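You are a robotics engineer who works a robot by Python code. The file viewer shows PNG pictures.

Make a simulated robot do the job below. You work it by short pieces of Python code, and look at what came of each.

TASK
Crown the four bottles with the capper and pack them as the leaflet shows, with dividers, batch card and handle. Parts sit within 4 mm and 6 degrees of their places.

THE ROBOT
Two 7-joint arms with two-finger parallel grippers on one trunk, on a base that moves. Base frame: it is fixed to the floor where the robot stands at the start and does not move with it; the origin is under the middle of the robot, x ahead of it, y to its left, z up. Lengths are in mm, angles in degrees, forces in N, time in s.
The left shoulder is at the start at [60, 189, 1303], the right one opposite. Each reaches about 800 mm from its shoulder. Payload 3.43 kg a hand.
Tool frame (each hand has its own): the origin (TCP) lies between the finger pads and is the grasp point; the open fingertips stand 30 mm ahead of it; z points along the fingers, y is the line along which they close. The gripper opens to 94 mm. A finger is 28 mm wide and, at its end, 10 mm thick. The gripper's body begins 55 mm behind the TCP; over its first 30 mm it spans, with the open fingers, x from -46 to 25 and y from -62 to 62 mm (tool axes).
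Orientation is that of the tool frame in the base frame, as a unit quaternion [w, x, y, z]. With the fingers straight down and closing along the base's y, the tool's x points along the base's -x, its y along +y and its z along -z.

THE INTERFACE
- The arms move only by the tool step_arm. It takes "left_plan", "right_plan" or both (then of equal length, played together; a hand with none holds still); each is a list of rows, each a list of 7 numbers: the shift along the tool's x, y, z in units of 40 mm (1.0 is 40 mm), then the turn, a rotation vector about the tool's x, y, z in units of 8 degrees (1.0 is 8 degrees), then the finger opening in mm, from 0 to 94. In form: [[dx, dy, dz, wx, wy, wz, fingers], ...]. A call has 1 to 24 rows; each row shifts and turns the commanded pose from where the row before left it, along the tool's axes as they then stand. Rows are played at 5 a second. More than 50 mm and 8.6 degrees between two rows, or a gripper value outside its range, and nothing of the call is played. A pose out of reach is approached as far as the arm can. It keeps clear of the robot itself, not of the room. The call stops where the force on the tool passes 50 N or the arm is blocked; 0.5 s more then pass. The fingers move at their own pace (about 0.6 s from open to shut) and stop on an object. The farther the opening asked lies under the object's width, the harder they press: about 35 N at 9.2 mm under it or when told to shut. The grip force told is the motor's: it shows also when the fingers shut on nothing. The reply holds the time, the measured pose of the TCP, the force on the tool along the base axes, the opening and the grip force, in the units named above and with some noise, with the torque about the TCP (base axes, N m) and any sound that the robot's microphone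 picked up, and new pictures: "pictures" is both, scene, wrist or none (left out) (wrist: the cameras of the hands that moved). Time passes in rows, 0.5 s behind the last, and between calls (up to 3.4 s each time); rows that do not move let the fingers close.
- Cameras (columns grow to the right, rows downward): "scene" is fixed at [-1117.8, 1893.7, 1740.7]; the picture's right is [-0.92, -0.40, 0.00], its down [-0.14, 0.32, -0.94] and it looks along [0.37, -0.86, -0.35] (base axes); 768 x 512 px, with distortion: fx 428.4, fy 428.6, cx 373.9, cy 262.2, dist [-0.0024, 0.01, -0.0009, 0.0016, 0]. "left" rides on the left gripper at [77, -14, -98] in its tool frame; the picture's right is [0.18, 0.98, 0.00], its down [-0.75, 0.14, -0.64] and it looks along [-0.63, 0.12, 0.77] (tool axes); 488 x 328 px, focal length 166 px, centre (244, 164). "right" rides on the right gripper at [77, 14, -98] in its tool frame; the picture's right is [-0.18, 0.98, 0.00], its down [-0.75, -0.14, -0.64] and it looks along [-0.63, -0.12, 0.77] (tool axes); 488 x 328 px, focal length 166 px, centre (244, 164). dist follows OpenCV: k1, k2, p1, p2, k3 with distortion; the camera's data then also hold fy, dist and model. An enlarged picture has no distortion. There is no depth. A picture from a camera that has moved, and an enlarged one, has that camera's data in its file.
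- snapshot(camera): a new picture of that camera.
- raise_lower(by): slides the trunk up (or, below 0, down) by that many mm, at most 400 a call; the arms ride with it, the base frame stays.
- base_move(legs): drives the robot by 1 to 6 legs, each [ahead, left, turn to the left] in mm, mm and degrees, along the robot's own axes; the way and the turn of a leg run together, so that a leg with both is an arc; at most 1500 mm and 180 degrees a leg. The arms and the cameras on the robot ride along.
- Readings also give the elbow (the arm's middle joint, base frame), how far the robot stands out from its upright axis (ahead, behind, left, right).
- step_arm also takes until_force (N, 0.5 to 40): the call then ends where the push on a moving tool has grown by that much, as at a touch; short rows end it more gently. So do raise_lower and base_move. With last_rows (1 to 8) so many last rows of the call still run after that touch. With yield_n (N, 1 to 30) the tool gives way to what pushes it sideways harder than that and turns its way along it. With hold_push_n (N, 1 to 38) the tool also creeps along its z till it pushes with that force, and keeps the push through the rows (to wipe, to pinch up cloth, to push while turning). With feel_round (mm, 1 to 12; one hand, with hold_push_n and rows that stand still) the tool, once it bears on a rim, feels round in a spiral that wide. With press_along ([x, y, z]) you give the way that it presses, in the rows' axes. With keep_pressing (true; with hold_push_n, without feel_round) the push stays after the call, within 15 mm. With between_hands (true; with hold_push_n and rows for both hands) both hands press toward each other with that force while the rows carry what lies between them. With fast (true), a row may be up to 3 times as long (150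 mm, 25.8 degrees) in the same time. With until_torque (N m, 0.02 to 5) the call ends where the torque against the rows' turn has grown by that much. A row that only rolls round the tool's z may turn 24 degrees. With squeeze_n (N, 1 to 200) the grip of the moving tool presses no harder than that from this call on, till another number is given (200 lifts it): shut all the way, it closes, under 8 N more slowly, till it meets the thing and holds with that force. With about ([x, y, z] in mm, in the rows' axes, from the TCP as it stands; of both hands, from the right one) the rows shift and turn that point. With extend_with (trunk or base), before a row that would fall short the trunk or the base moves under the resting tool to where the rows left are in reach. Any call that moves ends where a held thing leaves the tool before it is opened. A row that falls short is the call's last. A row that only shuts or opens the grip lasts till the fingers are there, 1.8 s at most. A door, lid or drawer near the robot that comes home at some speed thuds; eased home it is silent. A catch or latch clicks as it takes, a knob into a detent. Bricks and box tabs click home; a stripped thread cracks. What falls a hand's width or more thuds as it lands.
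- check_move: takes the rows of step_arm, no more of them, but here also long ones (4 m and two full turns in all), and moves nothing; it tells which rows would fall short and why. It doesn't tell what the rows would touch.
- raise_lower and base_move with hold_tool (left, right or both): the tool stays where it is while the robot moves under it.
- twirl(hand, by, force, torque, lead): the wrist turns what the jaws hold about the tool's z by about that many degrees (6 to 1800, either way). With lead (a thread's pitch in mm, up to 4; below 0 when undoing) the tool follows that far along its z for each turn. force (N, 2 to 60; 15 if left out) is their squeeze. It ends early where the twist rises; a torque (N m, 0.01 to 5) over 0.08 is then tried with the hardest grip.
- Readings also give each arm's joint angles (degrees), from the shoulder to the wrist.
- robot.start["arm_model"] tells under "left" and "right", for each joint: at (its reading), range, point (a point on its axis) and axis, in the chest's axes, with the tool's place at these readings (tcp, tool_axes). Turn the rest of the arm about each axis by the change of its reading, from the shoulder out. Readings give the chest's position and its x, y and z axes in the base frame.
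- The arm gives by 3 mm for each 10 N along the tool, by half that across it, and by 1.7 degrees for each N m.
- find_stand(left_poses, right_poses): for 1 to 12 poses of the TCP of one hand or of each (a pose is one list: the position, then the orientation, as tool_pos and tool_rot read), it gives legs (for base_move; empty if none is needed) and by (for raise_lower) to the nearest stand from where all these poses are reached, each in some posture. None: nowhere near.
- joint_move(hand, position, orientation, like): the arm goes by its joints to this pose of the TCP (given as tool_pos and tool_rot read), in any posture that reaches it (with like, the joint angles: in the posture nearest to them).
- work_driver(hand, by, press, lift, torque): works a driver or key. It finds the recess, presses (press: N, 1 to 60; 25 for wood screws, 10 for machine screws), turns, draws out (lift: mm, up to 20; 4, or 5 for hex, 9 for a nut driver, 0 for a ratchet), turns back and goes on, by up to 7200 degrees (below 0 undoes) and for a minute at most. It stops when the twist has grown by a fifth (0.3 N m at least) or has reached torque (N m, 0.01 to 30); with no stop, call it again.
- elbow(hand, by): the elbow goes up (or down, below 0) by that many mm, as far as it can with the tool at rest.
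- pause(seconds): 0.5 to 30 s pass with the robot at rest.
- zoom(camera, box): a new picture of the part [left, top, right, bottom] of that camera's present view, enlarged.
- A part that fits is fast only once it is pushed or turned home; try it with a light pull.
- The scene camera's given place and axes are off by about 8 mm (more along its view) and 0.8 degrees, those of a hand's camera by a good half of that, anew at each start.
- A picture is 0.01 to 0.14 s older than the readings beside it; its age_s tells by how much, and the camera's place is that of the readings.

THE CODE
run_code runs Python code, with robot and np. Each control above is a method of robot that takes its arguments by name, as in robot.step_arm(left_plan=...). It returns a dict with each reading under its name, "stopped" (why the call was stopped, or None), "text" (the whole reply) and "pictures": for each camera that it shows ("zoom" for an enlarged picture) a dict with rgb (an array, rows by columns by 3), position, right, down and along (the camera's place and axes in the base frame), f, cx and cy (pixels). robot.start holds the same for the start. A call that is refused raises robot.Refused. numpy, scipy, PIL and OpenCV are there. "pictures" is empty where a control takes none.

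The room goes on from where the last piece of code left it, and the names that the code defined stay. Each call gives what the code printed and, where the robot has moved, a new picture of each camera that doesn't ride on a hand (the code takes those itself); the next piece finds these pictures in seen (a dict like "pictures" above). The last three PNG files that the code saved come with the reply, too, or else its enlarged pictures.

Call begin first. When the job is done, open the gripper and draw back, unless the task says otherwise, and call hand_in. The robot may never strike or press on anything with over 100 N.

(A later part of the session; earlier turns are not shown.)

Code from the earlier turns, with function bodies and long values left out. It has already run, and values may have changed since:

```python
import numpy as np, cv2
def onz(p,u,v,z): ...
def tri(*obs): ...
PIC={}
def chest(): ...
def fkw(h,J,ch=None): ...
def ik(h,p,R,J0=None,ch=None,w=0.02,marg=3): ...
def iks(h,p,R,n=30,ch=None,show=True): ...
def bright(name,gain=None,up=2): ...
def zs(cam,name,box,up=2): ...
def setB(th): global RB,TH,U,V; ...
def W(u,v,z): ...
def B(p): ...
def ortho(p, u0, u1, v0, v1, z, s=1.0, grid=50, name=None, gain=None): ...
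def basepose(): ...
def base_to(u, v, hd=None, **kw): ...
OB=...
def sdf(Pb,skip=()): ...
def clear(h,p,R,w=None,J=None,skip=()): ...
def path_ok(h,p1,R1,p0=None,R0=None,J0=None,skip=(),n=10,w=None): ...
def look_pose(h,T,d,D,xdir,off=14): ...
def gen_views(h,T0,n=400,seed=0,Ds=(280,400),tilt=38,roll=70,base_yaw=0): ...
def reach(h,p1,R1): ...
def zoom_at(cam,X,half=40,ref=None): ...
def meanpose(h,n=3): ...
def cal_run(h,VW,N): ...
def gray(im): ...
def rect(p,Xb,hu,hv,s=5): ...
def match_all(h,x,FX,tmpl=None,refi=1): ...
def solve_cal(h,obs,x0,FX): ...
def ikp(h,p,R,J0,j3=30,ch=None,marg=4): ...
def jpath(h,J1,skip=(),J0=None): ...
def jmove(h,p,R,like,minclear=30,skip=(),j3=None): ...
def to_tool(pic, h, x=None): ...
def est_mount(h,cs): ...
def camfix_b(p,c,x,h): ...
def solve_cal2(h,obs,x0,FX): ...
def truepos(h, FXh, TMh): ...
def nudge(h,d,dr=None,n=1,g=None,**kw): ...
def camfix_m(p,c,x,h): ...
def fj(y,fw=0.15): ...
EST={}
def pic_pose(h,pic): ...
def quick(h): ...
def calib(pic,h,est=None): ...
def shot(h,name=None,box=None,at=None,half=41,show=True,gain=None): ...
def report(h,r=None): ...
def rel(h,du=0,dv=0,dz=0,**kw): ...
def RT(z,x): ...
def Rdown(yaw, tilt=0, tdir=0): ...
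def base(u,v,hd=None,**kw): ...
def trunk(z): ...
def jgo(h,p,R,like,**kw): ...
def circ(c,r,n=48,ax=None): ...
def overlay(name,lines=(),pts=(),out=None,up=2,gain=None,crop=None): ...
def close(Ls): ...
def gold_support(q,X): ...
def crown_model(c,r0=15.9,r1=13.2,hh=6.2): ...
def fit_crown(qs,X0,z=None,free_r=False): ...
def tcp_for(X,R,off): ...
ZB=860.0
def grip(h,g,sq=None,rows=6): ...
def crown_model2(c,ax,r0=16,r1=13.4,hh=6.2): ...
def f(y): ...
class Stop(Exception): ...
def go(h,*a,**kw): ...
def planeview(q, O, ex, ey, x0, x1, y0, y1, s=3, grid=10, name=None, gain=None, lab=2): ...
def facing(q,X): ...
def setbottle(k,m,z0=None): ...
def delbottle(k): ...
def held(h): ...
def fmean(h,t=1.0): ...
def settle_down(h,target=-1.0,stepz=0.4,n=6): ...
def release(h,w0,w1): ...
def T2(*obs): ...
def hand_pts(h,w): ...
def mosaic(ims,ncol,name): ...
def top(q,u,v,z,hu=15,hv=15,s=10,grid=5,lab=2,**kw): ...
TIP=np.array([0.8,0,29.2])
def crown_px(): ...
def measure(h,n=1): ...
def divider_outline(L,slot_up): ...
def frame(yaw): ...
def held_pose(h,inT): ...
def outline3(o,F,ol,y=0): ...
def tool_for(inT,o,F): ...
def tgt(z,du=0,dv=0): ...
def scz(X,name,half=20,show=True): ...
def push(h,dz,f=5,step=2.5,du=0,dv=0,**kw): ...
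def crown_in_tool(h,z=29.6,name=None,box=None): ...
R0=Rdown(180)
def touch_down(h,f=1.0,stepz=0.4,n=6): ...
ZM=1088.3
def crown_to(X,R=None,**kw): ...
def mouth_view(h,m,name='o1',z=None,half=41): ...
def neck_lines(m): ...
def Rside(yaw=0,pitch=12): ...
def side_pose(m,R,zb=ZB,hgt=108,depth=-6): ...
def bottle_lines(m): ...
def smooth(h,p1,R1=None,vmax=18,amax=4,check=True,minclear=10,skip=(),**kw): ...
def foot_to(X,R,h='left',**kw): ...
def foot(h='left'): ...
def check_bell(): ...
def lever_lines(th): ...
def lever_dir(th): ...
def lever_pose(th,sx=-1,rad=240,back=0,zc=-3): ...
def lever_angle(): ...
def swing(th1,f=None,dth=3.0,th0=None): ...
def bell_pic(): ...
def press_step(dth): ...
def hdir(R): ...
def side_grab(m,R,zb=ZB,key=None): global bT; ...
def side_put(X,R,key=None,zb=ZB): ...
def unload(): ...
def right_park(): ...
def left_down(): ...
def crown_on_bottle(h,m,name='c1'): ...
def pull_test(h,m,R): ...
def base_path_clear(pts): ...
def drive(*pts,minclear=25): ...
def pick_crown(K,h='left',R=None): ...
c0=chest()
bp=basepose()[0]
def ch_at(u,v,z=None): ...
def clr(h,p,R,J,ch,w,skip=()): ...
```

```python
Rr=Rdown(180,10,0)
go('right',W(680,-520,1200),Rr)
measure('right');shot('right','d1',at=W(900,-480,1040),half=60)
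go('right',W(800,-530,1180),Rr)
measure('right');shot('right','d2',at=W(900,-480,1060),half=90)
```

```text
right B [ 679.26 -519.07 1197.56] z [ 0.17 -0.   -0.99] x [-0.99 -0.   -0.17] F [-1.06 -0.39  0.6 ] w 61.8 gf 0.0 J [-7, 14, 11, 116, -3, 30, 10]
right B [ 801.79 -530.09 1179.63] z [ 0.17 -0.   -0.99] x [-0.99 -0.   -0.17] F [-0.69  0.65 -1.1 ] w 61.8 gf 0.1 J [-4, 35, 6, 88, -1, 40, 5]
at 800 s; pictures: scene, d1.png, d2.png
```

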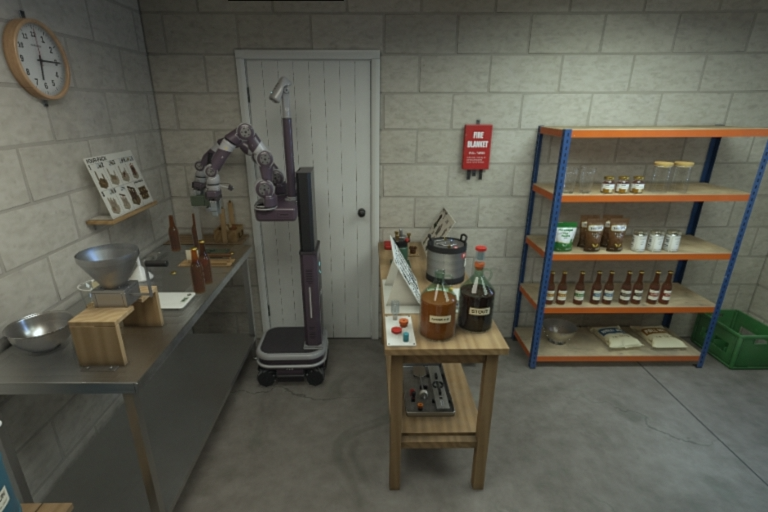

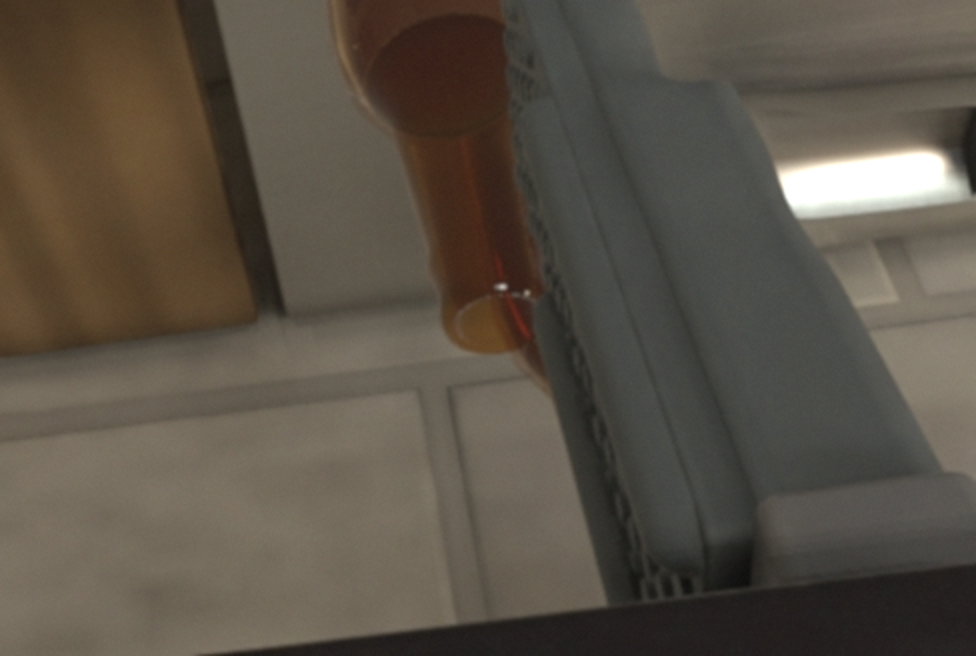

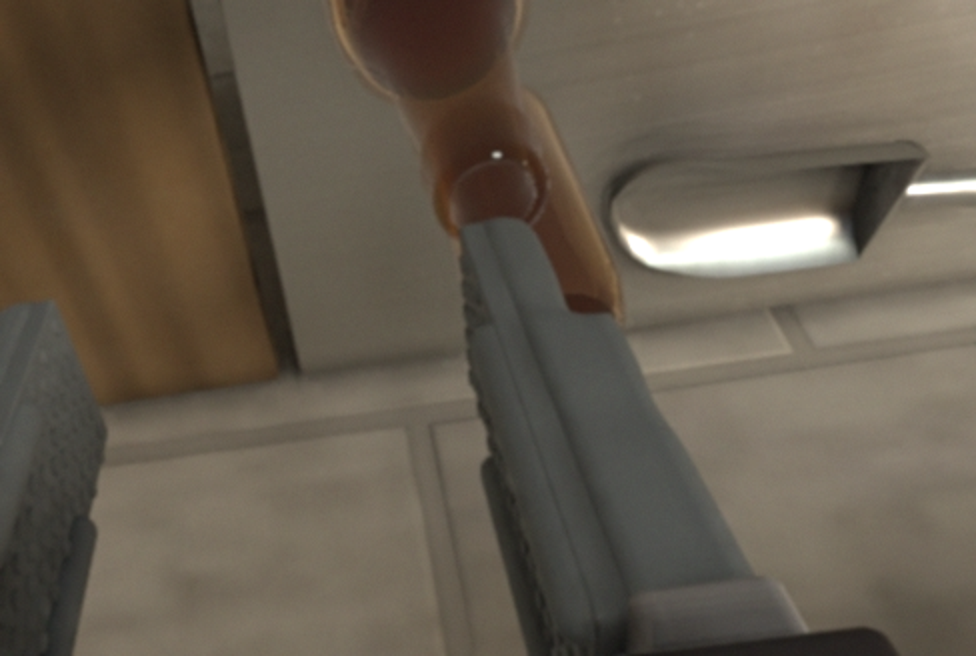

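```python
X=onz(PIC['d1'],494/2,322/2,ZM) if False else None
print(PIC['d1']['rgb'].shape)
go('right',W(800,-498,1170),Rr,g=90)
measure('right');shot('right','d2',at=W(900,-480,1075),half=90)
```

```text
(328, 488, 3)
right B [ 800.81 -499.1  1171.21] z [ 0.18  0.   -0.98] x [-0.98  0.   -0.18] F [-0.08  1.03 -0.1 ] w 89.9 gf 0.1 J [-7, 36, 7, 88, -2, 39, 9]
at 802 s; pictures: scene, d2.png
```

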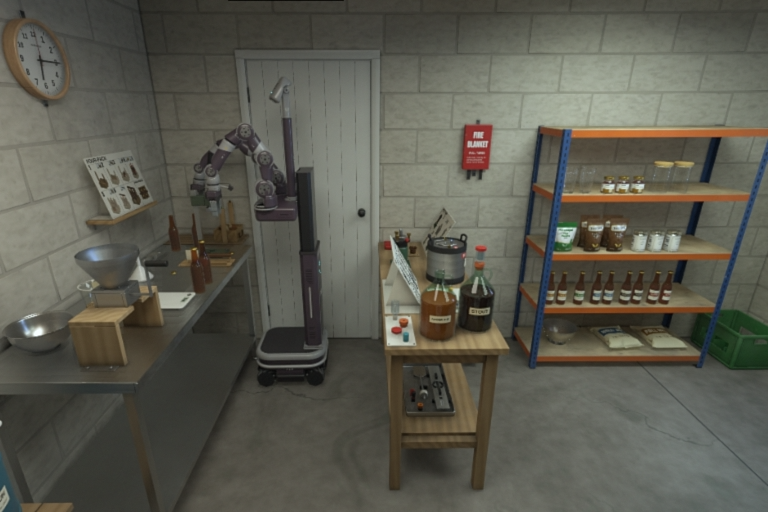

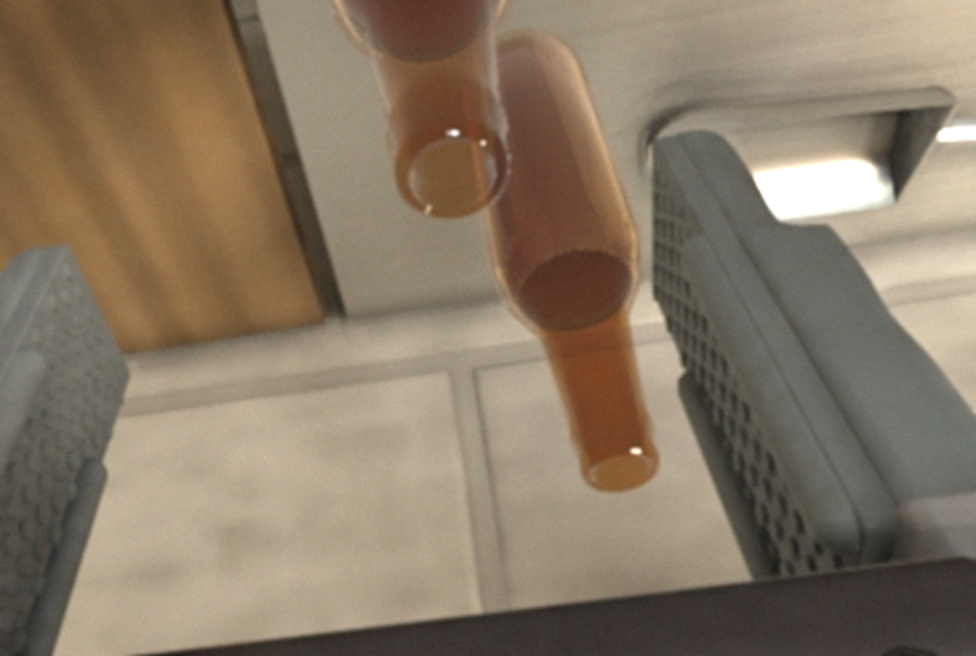

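```python
mD=onz(PIC['d2'],453/2,176/2,ZM);mC=onz(PIC['d2'],621/2,471/2,ZM);print(B(mD),B(mC), B(onz(PIC['d1'],494/2,323/2,ZM)))
T2(('d2',453,176),('d1',494,323));T2(('d2',621,471),('v1',448,213))
overlay('d2',neck_lines(mD)+neck_lines(mC)+bottle_lines(mC)[:3])
mouth_view('right',mD,'o1')
```

```text
[ 832.73 -482.98 1088.3 ] [ 961.04 -444.55 1088.3 ] [ 831.97 -483.68 1088.3 ]
    [ 834.2 -483.2 1086.5] [0.3, 0.3]
    [ 965.  -443.3 1086.1] [0.7, 0.7]
at 802 s; pictures: scene, d2.png, o1.png
```

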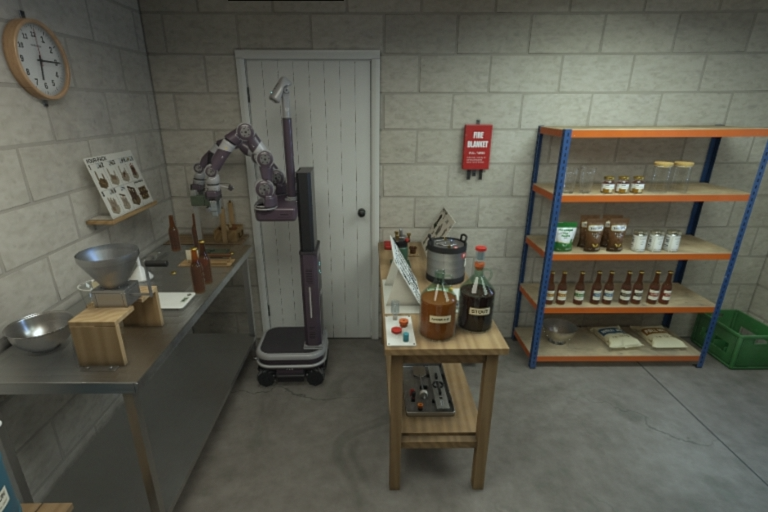

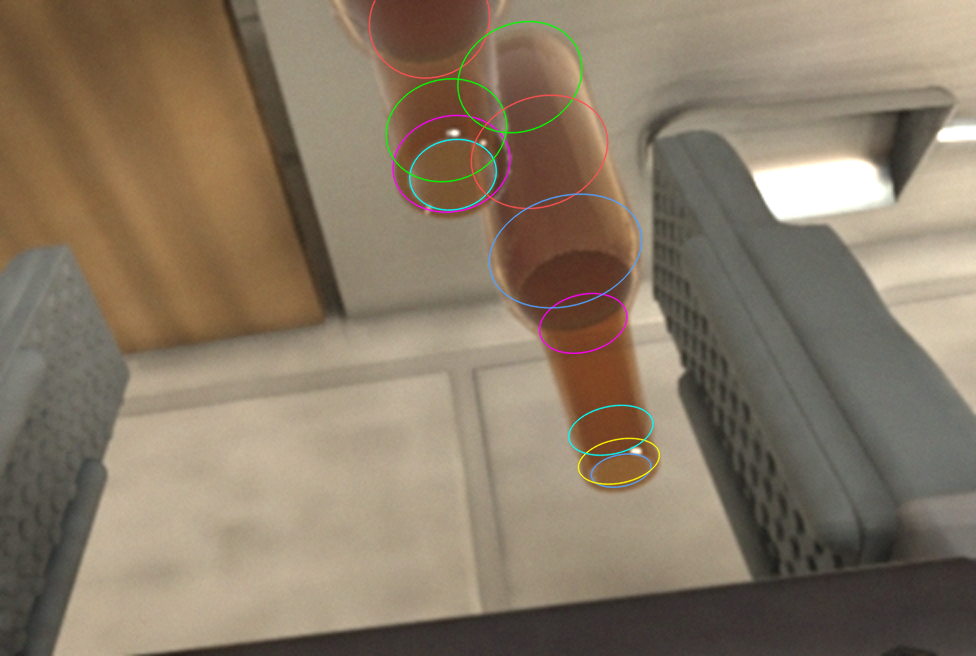

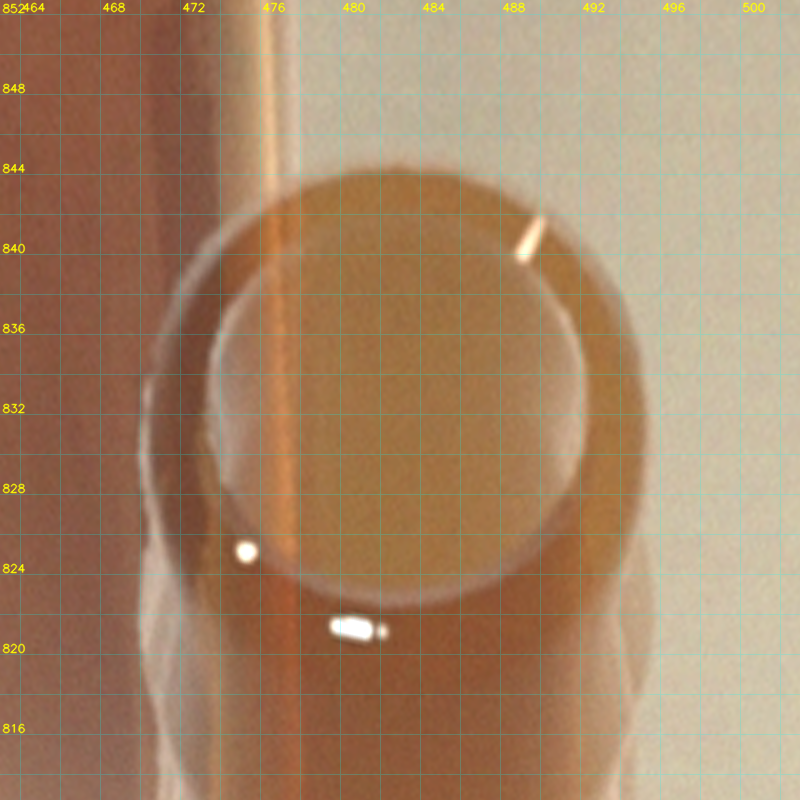

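```python
mD=W(832.5,-482.9,ZM);mC=W(962,-444,ZM);del OB['bD'],OB['bC'];setbottle('bC',mC)
RD=Rdown(180,0,0)
go('right',tcp_for(mD+[0,0,20],RD,TIP),RD,g=62,step=20)
go('right',tcp_for(mD+[0,0,-42],RD,TIP),RD,step=10,until_force=3)
go('right',tcp_for(mD+[0,0,-42],RD,TIP),RD,fine=1)
measure('right');shot('right','d3',at=mD+[0,0,-15],half=70,show=False);overlay('d3',neck_lines(mD))
```

```text
Traceback (most recent call last):
  File "code133", line 3, in <module>
    go('right',tcp_for(mD+[0,0,20],RD,TIP),RD,g=62,step=20)
    ~~^^^^^^^^^^^^^^^^^^^^^^^^^^^^^^^^^^^^^^^^^^^^^^^^^^^^^
  File "code49", line 5, in go
    r=_go(h,*a,**kw)
  File "code37", line 41, in go
    if not t.startswith('every row'): raise RuntimeError('reach: '+t)
                                      ^^^^^^^^^^^^^^^^^^^^^^^^^^^^^^^
RuntimeError: reach: right hand would fall short: row 12 (row 12: joint 6 at its end (1 is at the shoulder); short by 4.0 mm and 1.0 degrees; the last pose is in reach with the trunk moved by 50.0 mm; with extend_with the robot looks for a place from which the rows are in reach)
at 802 s; pictures: scene
```

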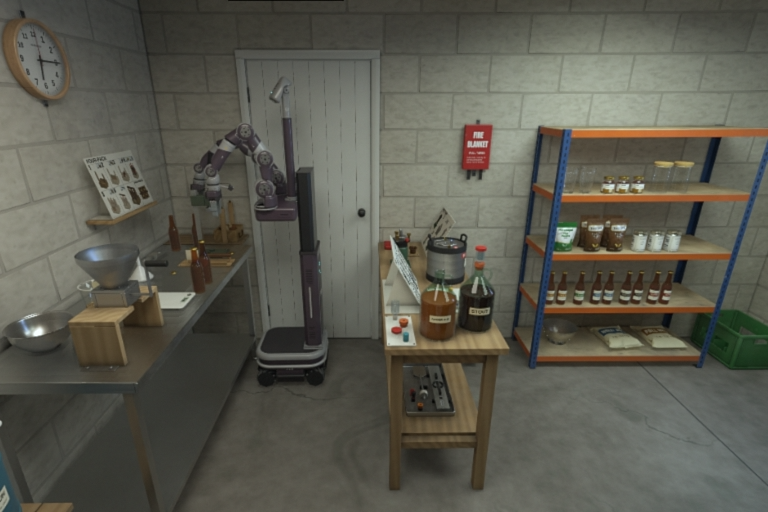

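```python
RD=Rdown(180,8,0);off=np.array([0.8,0,17.])
go('right',tcp_for(mD+[0,0,32],RD,off),RD,g=62,step=20)
go('right',tcp_for(mD+[0,0,-30],RD,off),RD,step=10,until_force=3)
go('right',tcp_for(mD+[0,0,-30],RD,off),RD,fine=1)
measure('right');shot('right','d3',at=mD+[0,0,-15],half=70,show=False);overlay('d3',neck_lines(mD))
```

```text
right B [ 830.6  -483.22 1138.85] z [ 0.14  0.   -0.99] x [-0.99  0.   -0.14] F [ 1.06  0.39 -0.3 ] w 61.9 gf 0.1 J [-8, 46, 5, 77, -2, 43, 10]
right B [ 829.96 -482.66 1074.29] z [ 0.14  0.   -0.99] x [-0.99  0.   -0.14] F [ 1.15  0.35 -0.4 ] w 61.9 gf 0.0 J [-9, 52, 8, 76, -2, 36, 10]
right B [ 830.93 -482.9  1075.25] z [ 0.14  0.   -0.99] x [-0.99  0.   -0.14] F [-0.36  0.17 -0.3 ] w 61.9 gf 0.1 J [-9, 52, 8, 75, -2, 36, 11]
at 808 s; pictures: scene, d3.png
```

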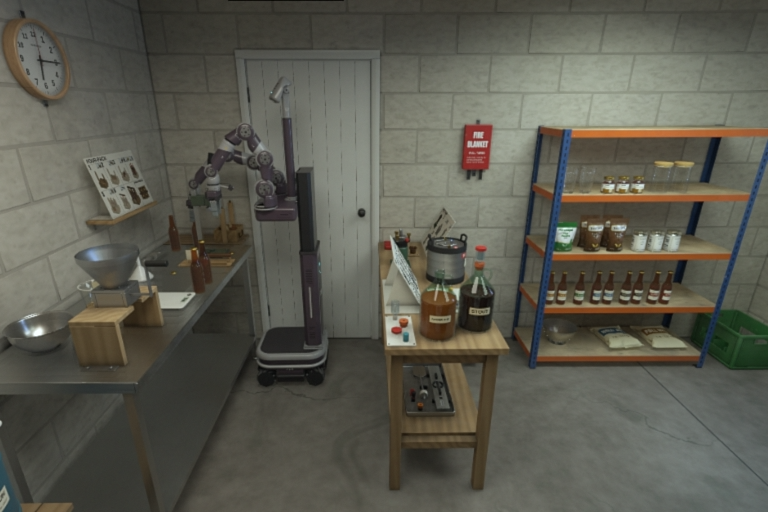

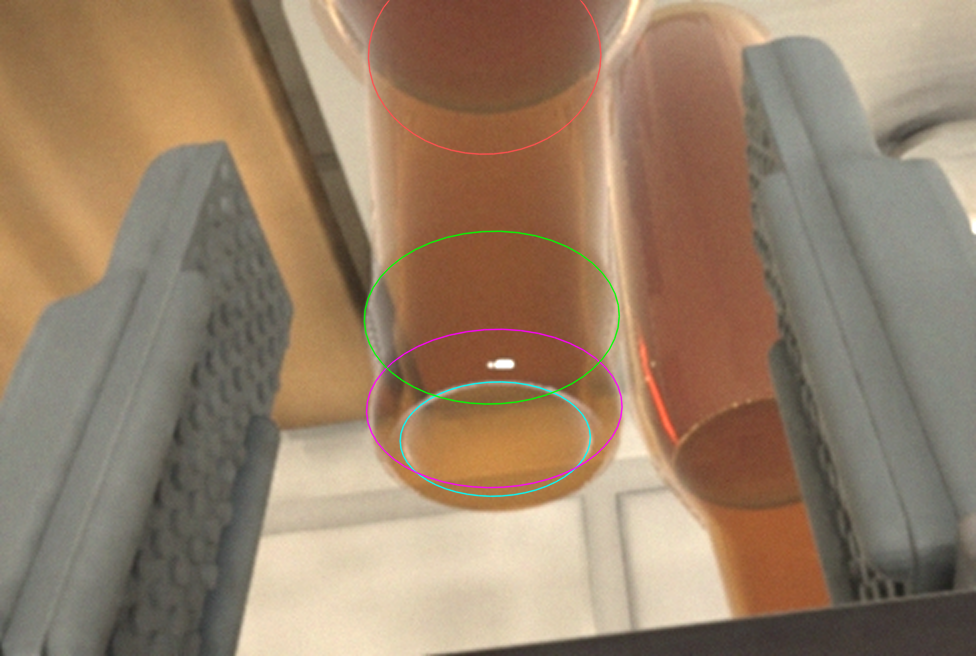

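```python
grip('right',38,12,4);grip('right',0,12,7);grip('right',0,40,4)
pG,RG=measure('right');nT=RG.T@(mD-pG);nT[1]=0;print(nT)
rel('right',dz=8,n=4);print(fmean('right',1))
def neck_check(h,name):
    p,R=measure(h);m=p+R@nT;shot(h,name,at=m+[0,0,-40],half=90,show=False);overlay(name,neck_lines(m)+bottle_lines(m)[:3])
neck_check('right','d3')
```

```text
right w 37.8 gf 0.1 F [-0.06 -0.07 -0.07] None
right w 29.6 gf 9.8 F [-0.17  0.02 -0.02] None
right w 29.2 gf 34.5 F [-0.3  -0.68  0.51] None
[ -2.69   0.   -11.71]
right B [ 831.44 -483.17 1084.33] z [ 0.14 -0.   -0.99] x [-0.99  0.   -0.14] F [ 0.17  0.36 -5.5 ] w 29.2 gf 34.2 J [-9, 52, 8, 76, -2, 37, 11]
[-0.32 -0.04 -4.86]
at 818 s; pictures: scene, d3.png
```

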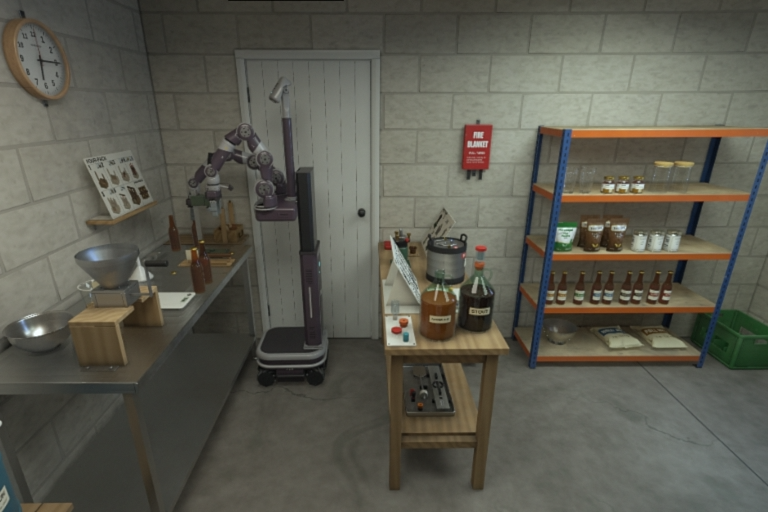

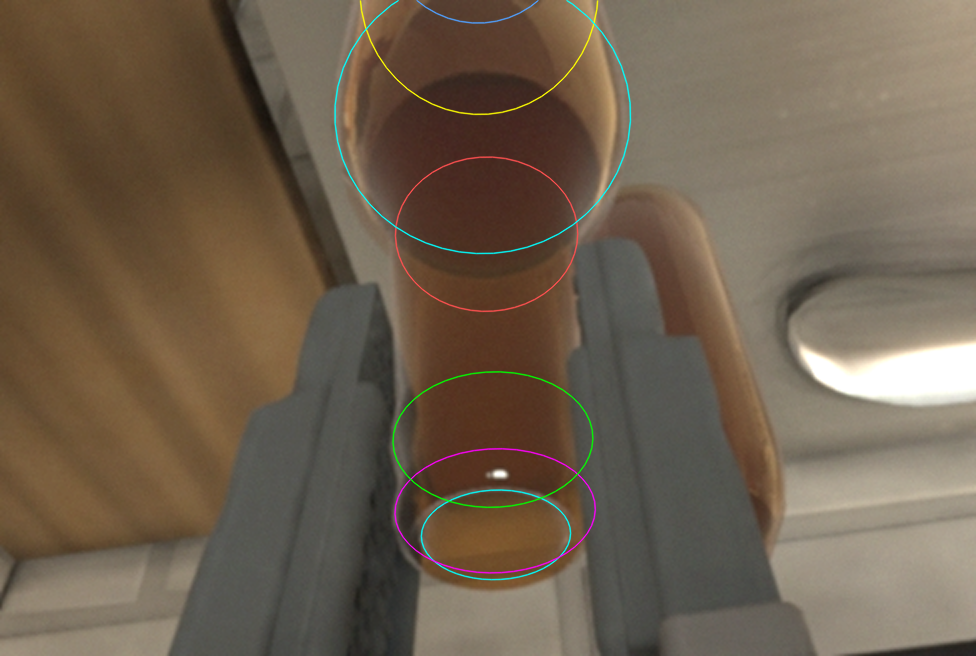

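```python
def mouth_to(X,R=None,h='right',**kw):
    R=EST[h][1] if R is None else R
    return smooth(h,tcp_for(X,R,nT),R,**kw)
mouth_to(W(815,-505,1122),RD)
mouth_to(W(570,-505,1130),RD)
mouth_to(W(565,-505,1165),RD)
print(fmean('right'));neck_check('right','d3')
print(base_path_clear([(235,-370),(235,150),(265,150)]))
```

```text
right B [ 814.01 -505.23 1109.14] z [ 0.13 -0.   -0.99] x [-0.99  0.   -0.13] F [-0.1   0.27 -4.6 ] w 29.2 gf 34.4 J [-6, 45, 9, 82, -2, 36, 8]
right B [ 569.42 -504.56 1116.55] z [ 0.14 -0.   -0.99] x [-0.99  0.   -0.14] F [ 0.09 -0.04 -5.1 ] w 29.2 gf 34.3 J [-13, 5, 30, 130, -16, 7, 29]
right B [ 561.91 -506.24 1152.98] z [ 0.14 -0.   -0.99] x [-0.99  0.   -0.14] F [ 0.35  0.28 -4.9 ] w 29.2 gf 34.5 J [-14, 1, 23, 136, -9, 13, 23]
[-0.01 -0.18 -5.06]
(np.float64(51.7), 'right', 'bAn', np.int64(20))
at 826 s; pictures: scene, d3.png
```

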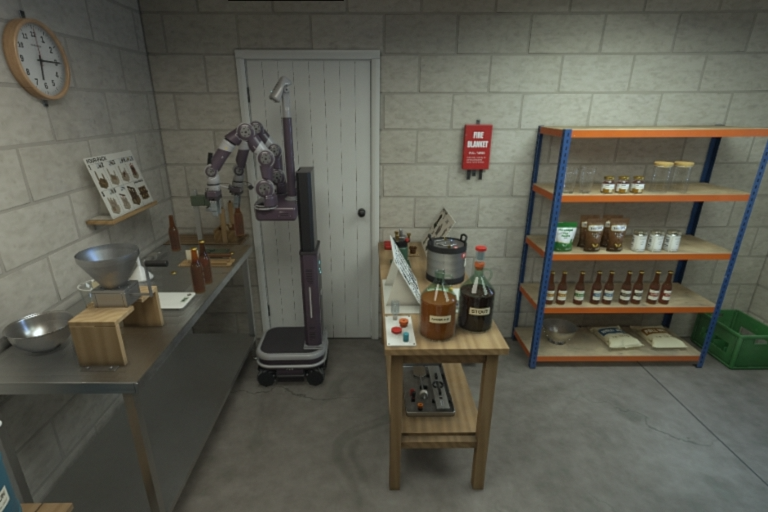

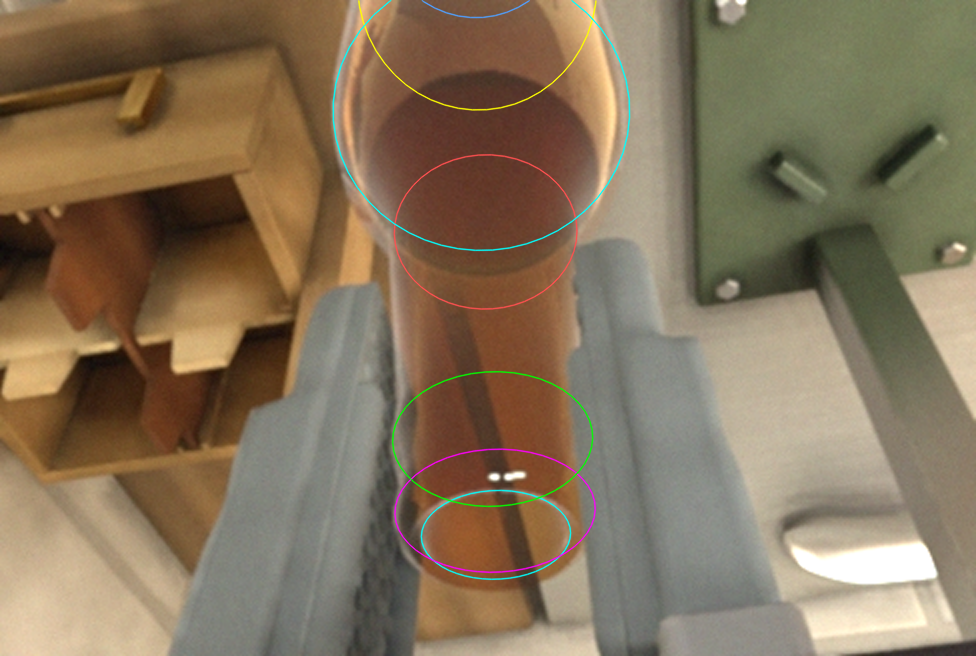

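```python
drive((245,110))
for h in ('left','right'): quick(h);report(h)
print(fmean('right'));neck_check('right','d3')
```

```text
base path (np.float64(53.0), 'right', 'lever2', np.int64(82))
base [238.71 119.25   0.  ] 25.8 None
left B [ 548.36  380.15 1202.24] z [-0.  0. -1.] x [-1.   -0.01  0.  ] F [ 0.51 -0.56 -0.2 ] w 48.1 gf 0.2 J [15, -7, 28, 122, 0, 38, -16]
right B [ 554.87  -12.3  1152.76] z [ 0.15  0.   -0.99] x [-0.99 -0.01 -0.15] F [-1.   -0.97 -4.9 ] w 29.2 gf 34.2 J [-14, 1, 23, 136, -9, 13, 23]
[ 0.02 -0.04 -4.91]
at 831 s; pictures: scene, d3.png
```

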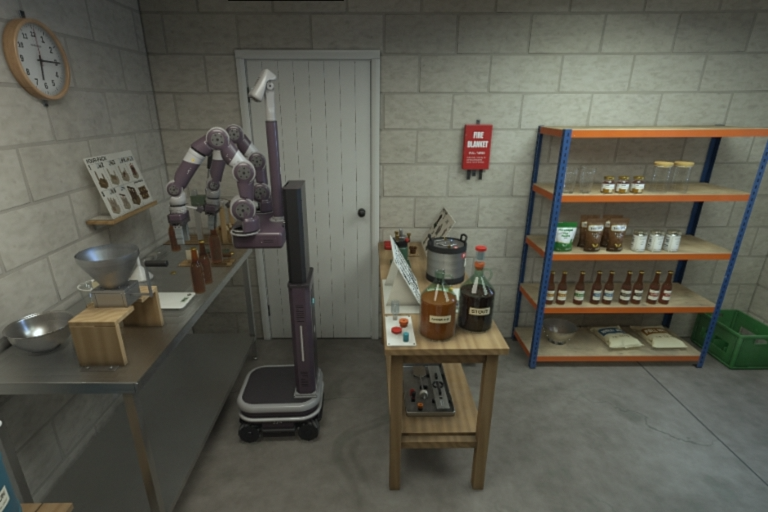

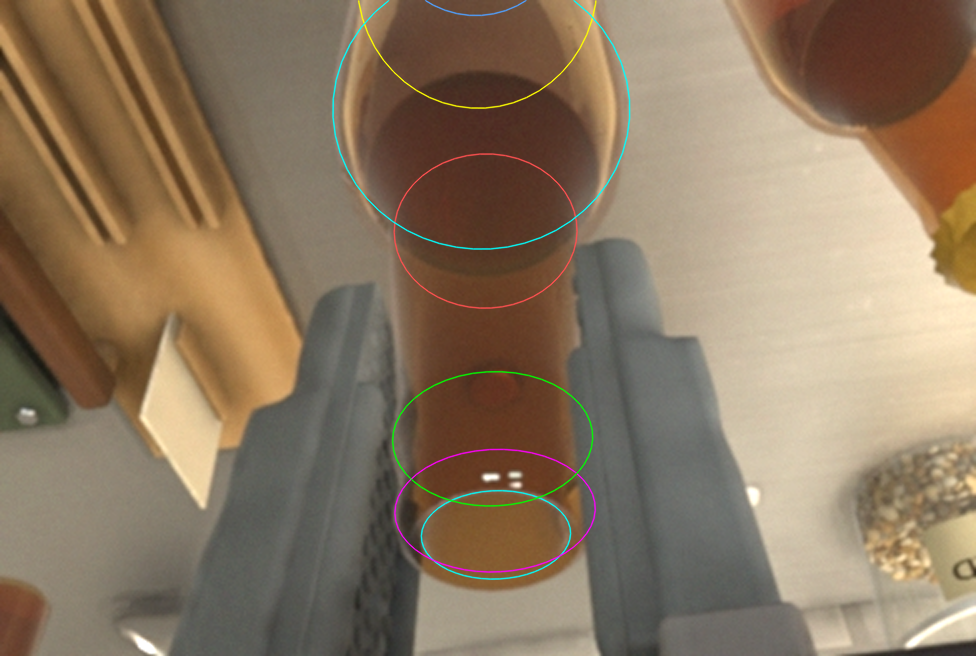

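```python
def neck_put(X,R,key,h='right',w=30,zm=None):
    zm=ZM if zm is None else zm
    mouth_to(np.r_[X[:2],zm+7],R,h,minclear=0)
    push(h,-12,3,1.5);settle_down(h,-1.5,0.5)
    p,Rr=measure(h);m=p+Rr@nT;print('mouth',B(m));m[2]=zm
    release(h,w,60);return m
mD=neck_put(W(590,-28,0),RD,'bD')
rel('right',dz=70,n=6,check=False);setbottle('bD',mD)
mouth_view('right',mD,'o1');print(B(mD))
```

```text
right B [ 589.59  -29.46 1082.7 ] z [ 0.14  0.   -0.99] x [-0.99 -0.   -0.14] F [-0.37  0.39 -5.1 ] w 29.2 gf 34.0 J [-7, 11, 36, 122, -20, 3, 28]
moved [ 0.02  0.49 -6.5 ] now [ 589.61  -28.97 1076.2 ] F [ 0.16 -0.18 -4.72] T [-0.05  0.01  0.01] | stopped in row 7 (right hand): the force on the tool changed []
bears [ 0.33 -0.11 -2.76]
mouth [ 590.71  -28.88 1088.79]
released w 60.1 [-0.39 -0.37  0.  ] None []
right B [ 588.66  -27.79 1142.46] z [ 0.14 -0.   -0.99] x [-0.99 -0.   -0.14] F [0.4  0.15 0.7 ] w 60.1 gf 0.1 J [-8, 8, 20, 131, -6, 13, 14]
[ 590.71  -28.88 1088.3 ]
at 846 s; pictures: scene, o1.png
```

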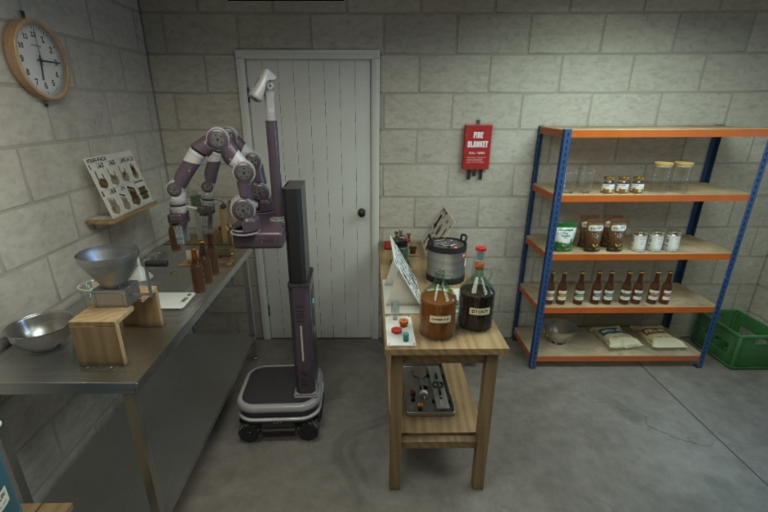

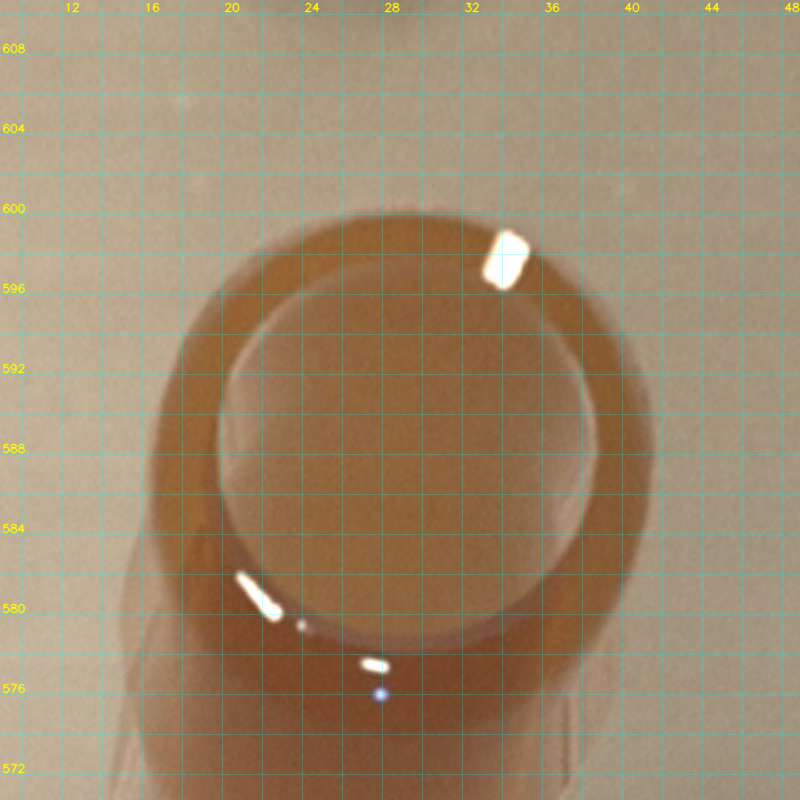

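```python
mD=W(588.3,-29.3,ZM);setbottle('bD',mD)
go('right',W(560,-70,1195),Rdown(180,6,0),minclear=5)
drive((245,-90),(272,-90))
for h in ('left','right'): quick(h);report(h)
K2=W(821,-52,ZB)
for p in (W(700,60,1170),W(790,-52,1100),W(821,-52,950)):
    print(reach('left',p,R0), path_ok('left',p,R0))
```

```text
right B [ 560.46  -69.82 1196.81] z [ 0.1   0.   -0.99] x [-0.99  0.   -0.1 ] F [-0.03 -0.54  0.4 ] w 60.1 gf 0.1 J [2, -2, 14, 136, 1, 26, -1]
base path (np.float64(56.3), 'right', 'caphead', np.int64(66))
base [244.52 -94.35   0.  ] 24.5 None
base [274.54 -87.64   0.  ] 24.6 None
left B [ 596.62  165.56 1198.8 ] z [-0.01 -0.   -1.  ] x [-1.    0.02  0.01] F [ 1.06  0.39 -0.2 ] w 48.1 gf 0.1 J [15, -7, 28, 122, 0, 38, -16]
right B [ 599.5  -285.54 1193.68] z [ 0.09 -0.   -1.  ] x [-1.    0.02 -0.09] F [ 0.78 -0.47 -0.2 ] w 60.1 gf 0.0 J [2, -2, 14, 136, 0, 26, -1]
(True, 'every row is in reach') ((70.0, 'bAn', np.int64(2)), np.float64(0.0), np.float64(0.0), array([ -6.,  12.,  27., 102.,  -0.,  39.,   6.]))
(True, 'every row is in reach') ((62.0, 'bAn', np.int64(2)), np.float64(0.0), np.float64(0.0), array([-19.,  40.,  21.,  76.,  -0.,  44.,  19.]))
(True, 'every row is in reach') ((40.6, 'bAn', np.int64(2)), np.float64(0.0), np.float64(0.0), array([-18.,  66.,  19.,  57.,  -0.,  38.,  18.]))
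at 851 s; pictures: scene
```

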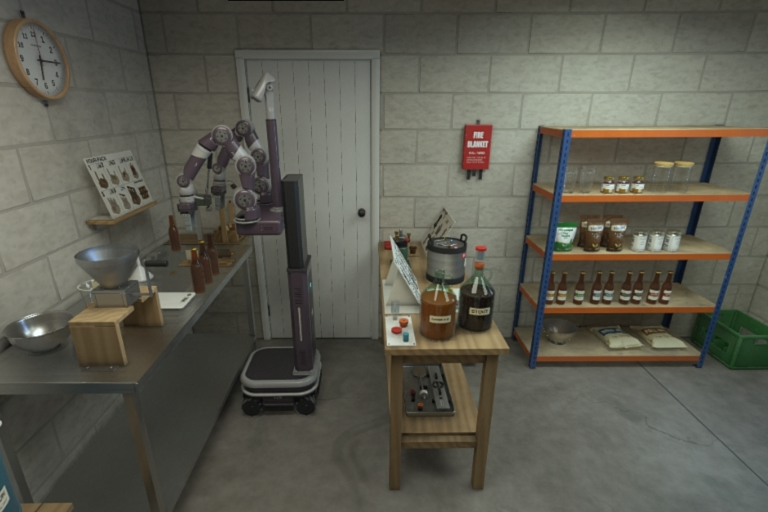

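```python
go('left',W(720,40,1170),R0);go('left',W(815,-45,1050),R0)
print(path_ok('left',tcp_for(K2,R0,TIP),R0,skip=('bench',)),reach('left',tcp_for(K2,R0,TIP),R0))
J=path_ok('left',tcp_for(K2,R0,TIP),R0,skip=('bench',))[3];print([B(x).round() for x in fkw('left',J)[2]])
```

```text
left B [ 710.79   39.13 1170.29] z [ 0.01  0.   -1.  ] x [-1.   -0.   -0.01] F [0.28 1.08 0.6 ] w 48.1 gf 0.0 J [-9, 16, 25, 98, 0, 41, 9]
left B [ 813.62  -45.4  1052.39] z [ 0. -0. -1.] x [-1.    0.01 -0.  ] F [-0.98  0.01  1.  ] w 48.1 gf 0.2 J [-16, 51, 19, 66, 0, 44, 16]
((54.2, 'rack', np.int64(9)), np.float64(0.0), np.float64(0.0), array([-17.,  81.,  15.,  45.,   0.,  39.,  17.])) (True, 'every row is in reach')
[array([ 337.,   98., 1209.]), array([ 337.,   98., 1309.]), array([ 487.,   52., 1333.]), array([ 634.,    6., 1282.]), array([ 712.,  -18., 1236.]), array([ 822.,  -51., 1093.]), array([ 822.,  -51., 1023.])]
at 854 s; pictures: scene
```

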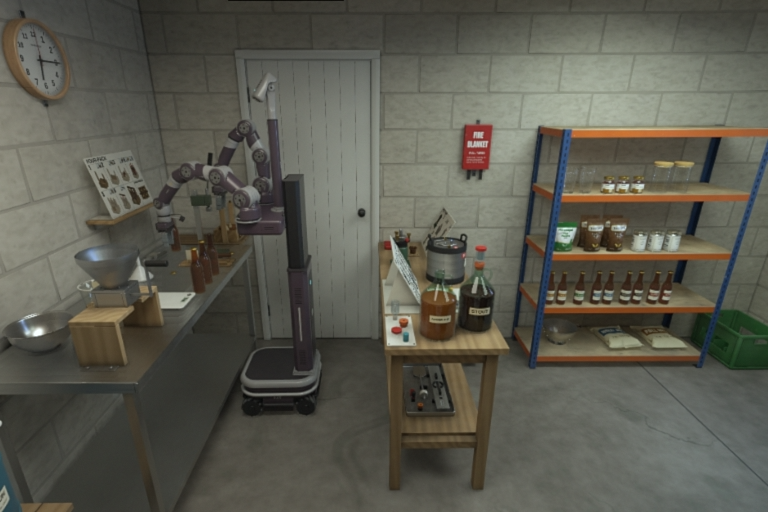

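```python
cT=pick_crown(K2);print(cT)
```

```text
left B [824.95 -52.83 948.63] z [-0.    0.01 -1.  ] x [-1.   -0.01  0.  ] F [-0.36 -0.06 -0.1 ] w 50.2 gf 0.0 J [-17, 69, 17, 53, 0, 41, 18]
crown [819.5  -52.61 860.  ] r 15.9 rms 0.13
left B [820.3  -52.61 899.2 ] z [ 0.  0. -1.] x [-1.  0.  0.] F [-0.02  0.45 -0.3 ] w 43.6 gf 0.1 J [-17, 78, 17, 48, 0, 38, 17]
moved [ 1.    0.16 -9.55] now [821.3  -52.45 889.65] F [-0.25  0.01  0.23] T [-0.    0.02 -0.01] | stopped in row 7 (left hand): the force on the tool changed  []
crown in tool [ 1.44 -0.1  29.2 ] rms 0.12
pressing [0.15 0.92 2.28] 3
left w 34.6 gf 0.2 F [-0.35  0.51  2.67] None
left w 34.0 gf 5.0 F [-0.43 -0.87  3.2 ] None
left B [821.3  -52.45 895.45] z [ 0. -0. -1.] x [-1.    0.01 -0.  ] F [ 0.52  0.42 -1.2 ] w 33.9 gf 4.7 J [-17, 78, 16, 47, 1, 38, 16]
crown in tool [ 1.38 -0.13 29.3 ] rms 0.43
crown in tool [ 1.4  -0.09 29.3 ] rms 0.4
[ 1.4  -0.09 29.3 ]
at 873 s; pictures: scene, c2.png, c1.png
```

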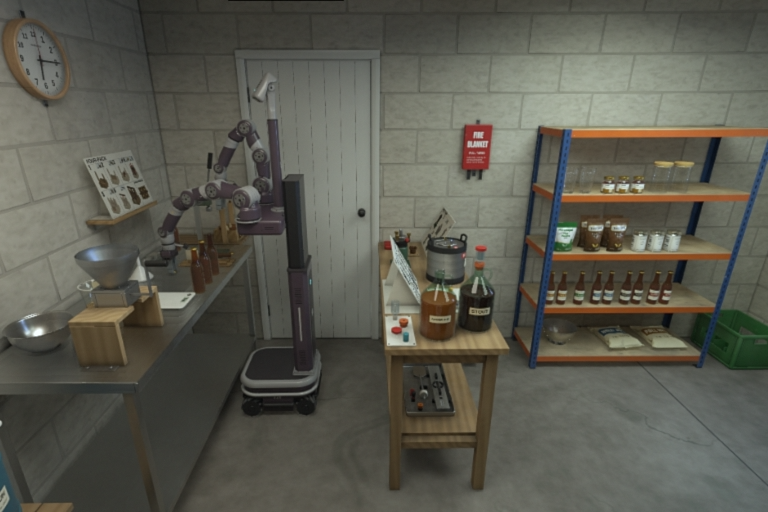

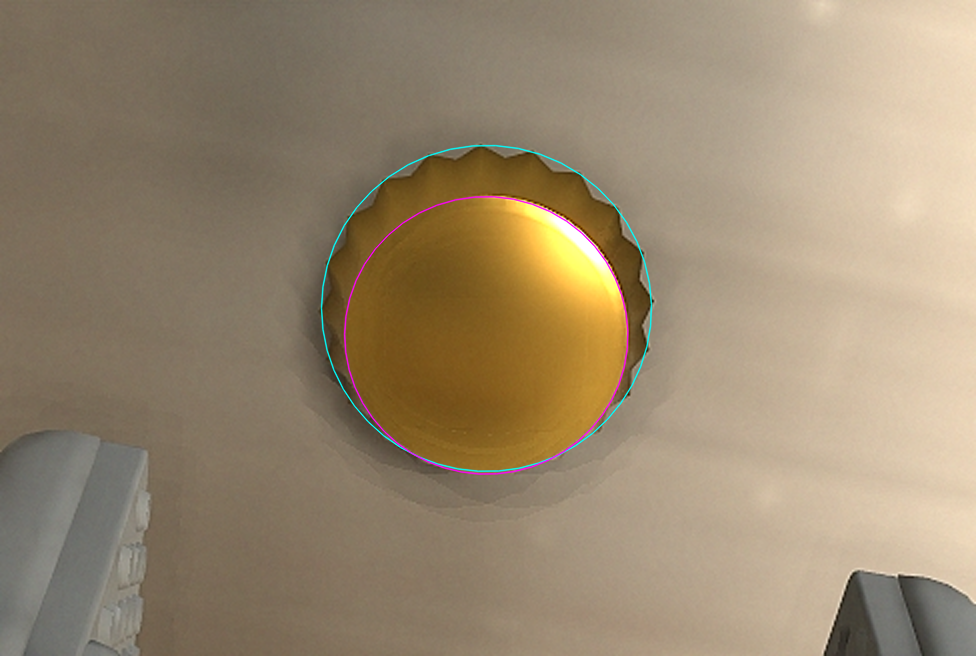

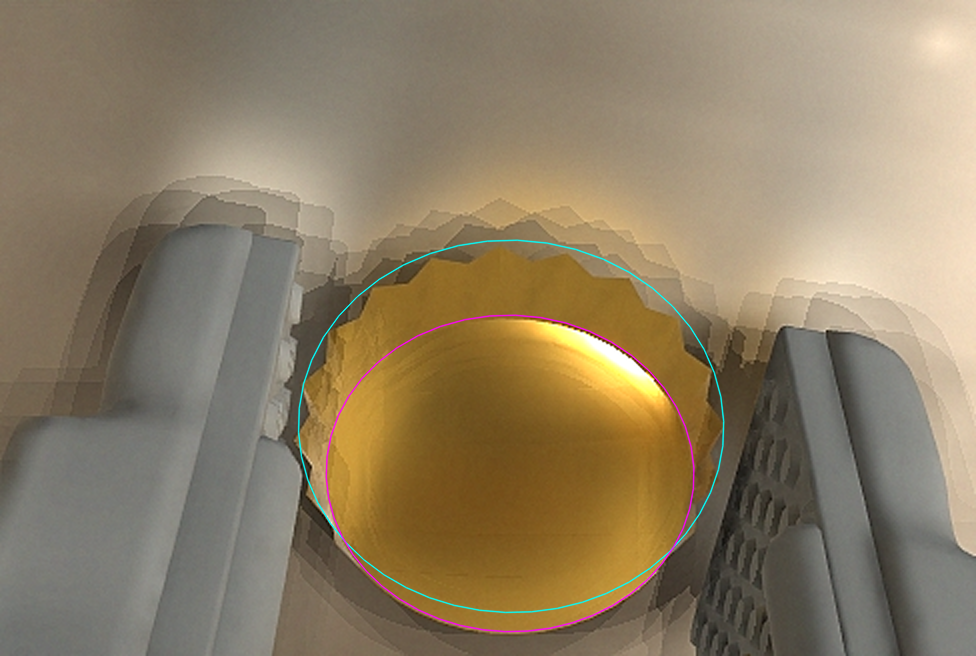

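```python
smooth('left',W(815,-50,960),R0,minclear=0)
cT=crown_in_tool('left',29.3,'c1')
smooth('left',W(740,-35,1138),R0)
smooth('left',tcp_for(mD+W(30,0,20),R0,cT),R0,minclear=5)
mouth_view('left',mD,'o1');print(B(mD))
```

```text
left B [816.   -48.65 961.57] z [-0.   -0.01 -1.  ] x [-1.    0.01  0.  ] F [-1.14 -0.8  -0.9 ] w 33.9 gf 4.9 J [-17, 64, 20, 58, 1, 38, 16]
crown in tool [ 1.17 -0.15 29.3 ] rms 0.05
left B [ 740.62  -36.42 1136.56] z [ 0.  0. -1.] x [-1. -0. -0.] F [ 0.19 -0.31 -0.4 ] w 33.9 gf 4.8 J [-18, 27, 24, 86, 0, 42, 19]
left B [ 617.6   -27.83 1138.59] z [ 0.  0. -1.] x [-1. -0. -0.] F [-0.06  0.36 -0.3 ] w 33.9 gf 5.7 J [-24, 7, 33, 111, 0, 29, 24]
[ 588.3  -29.3 1088.3]
at 881 s; pictures: scene, c1.png, o1.png
```

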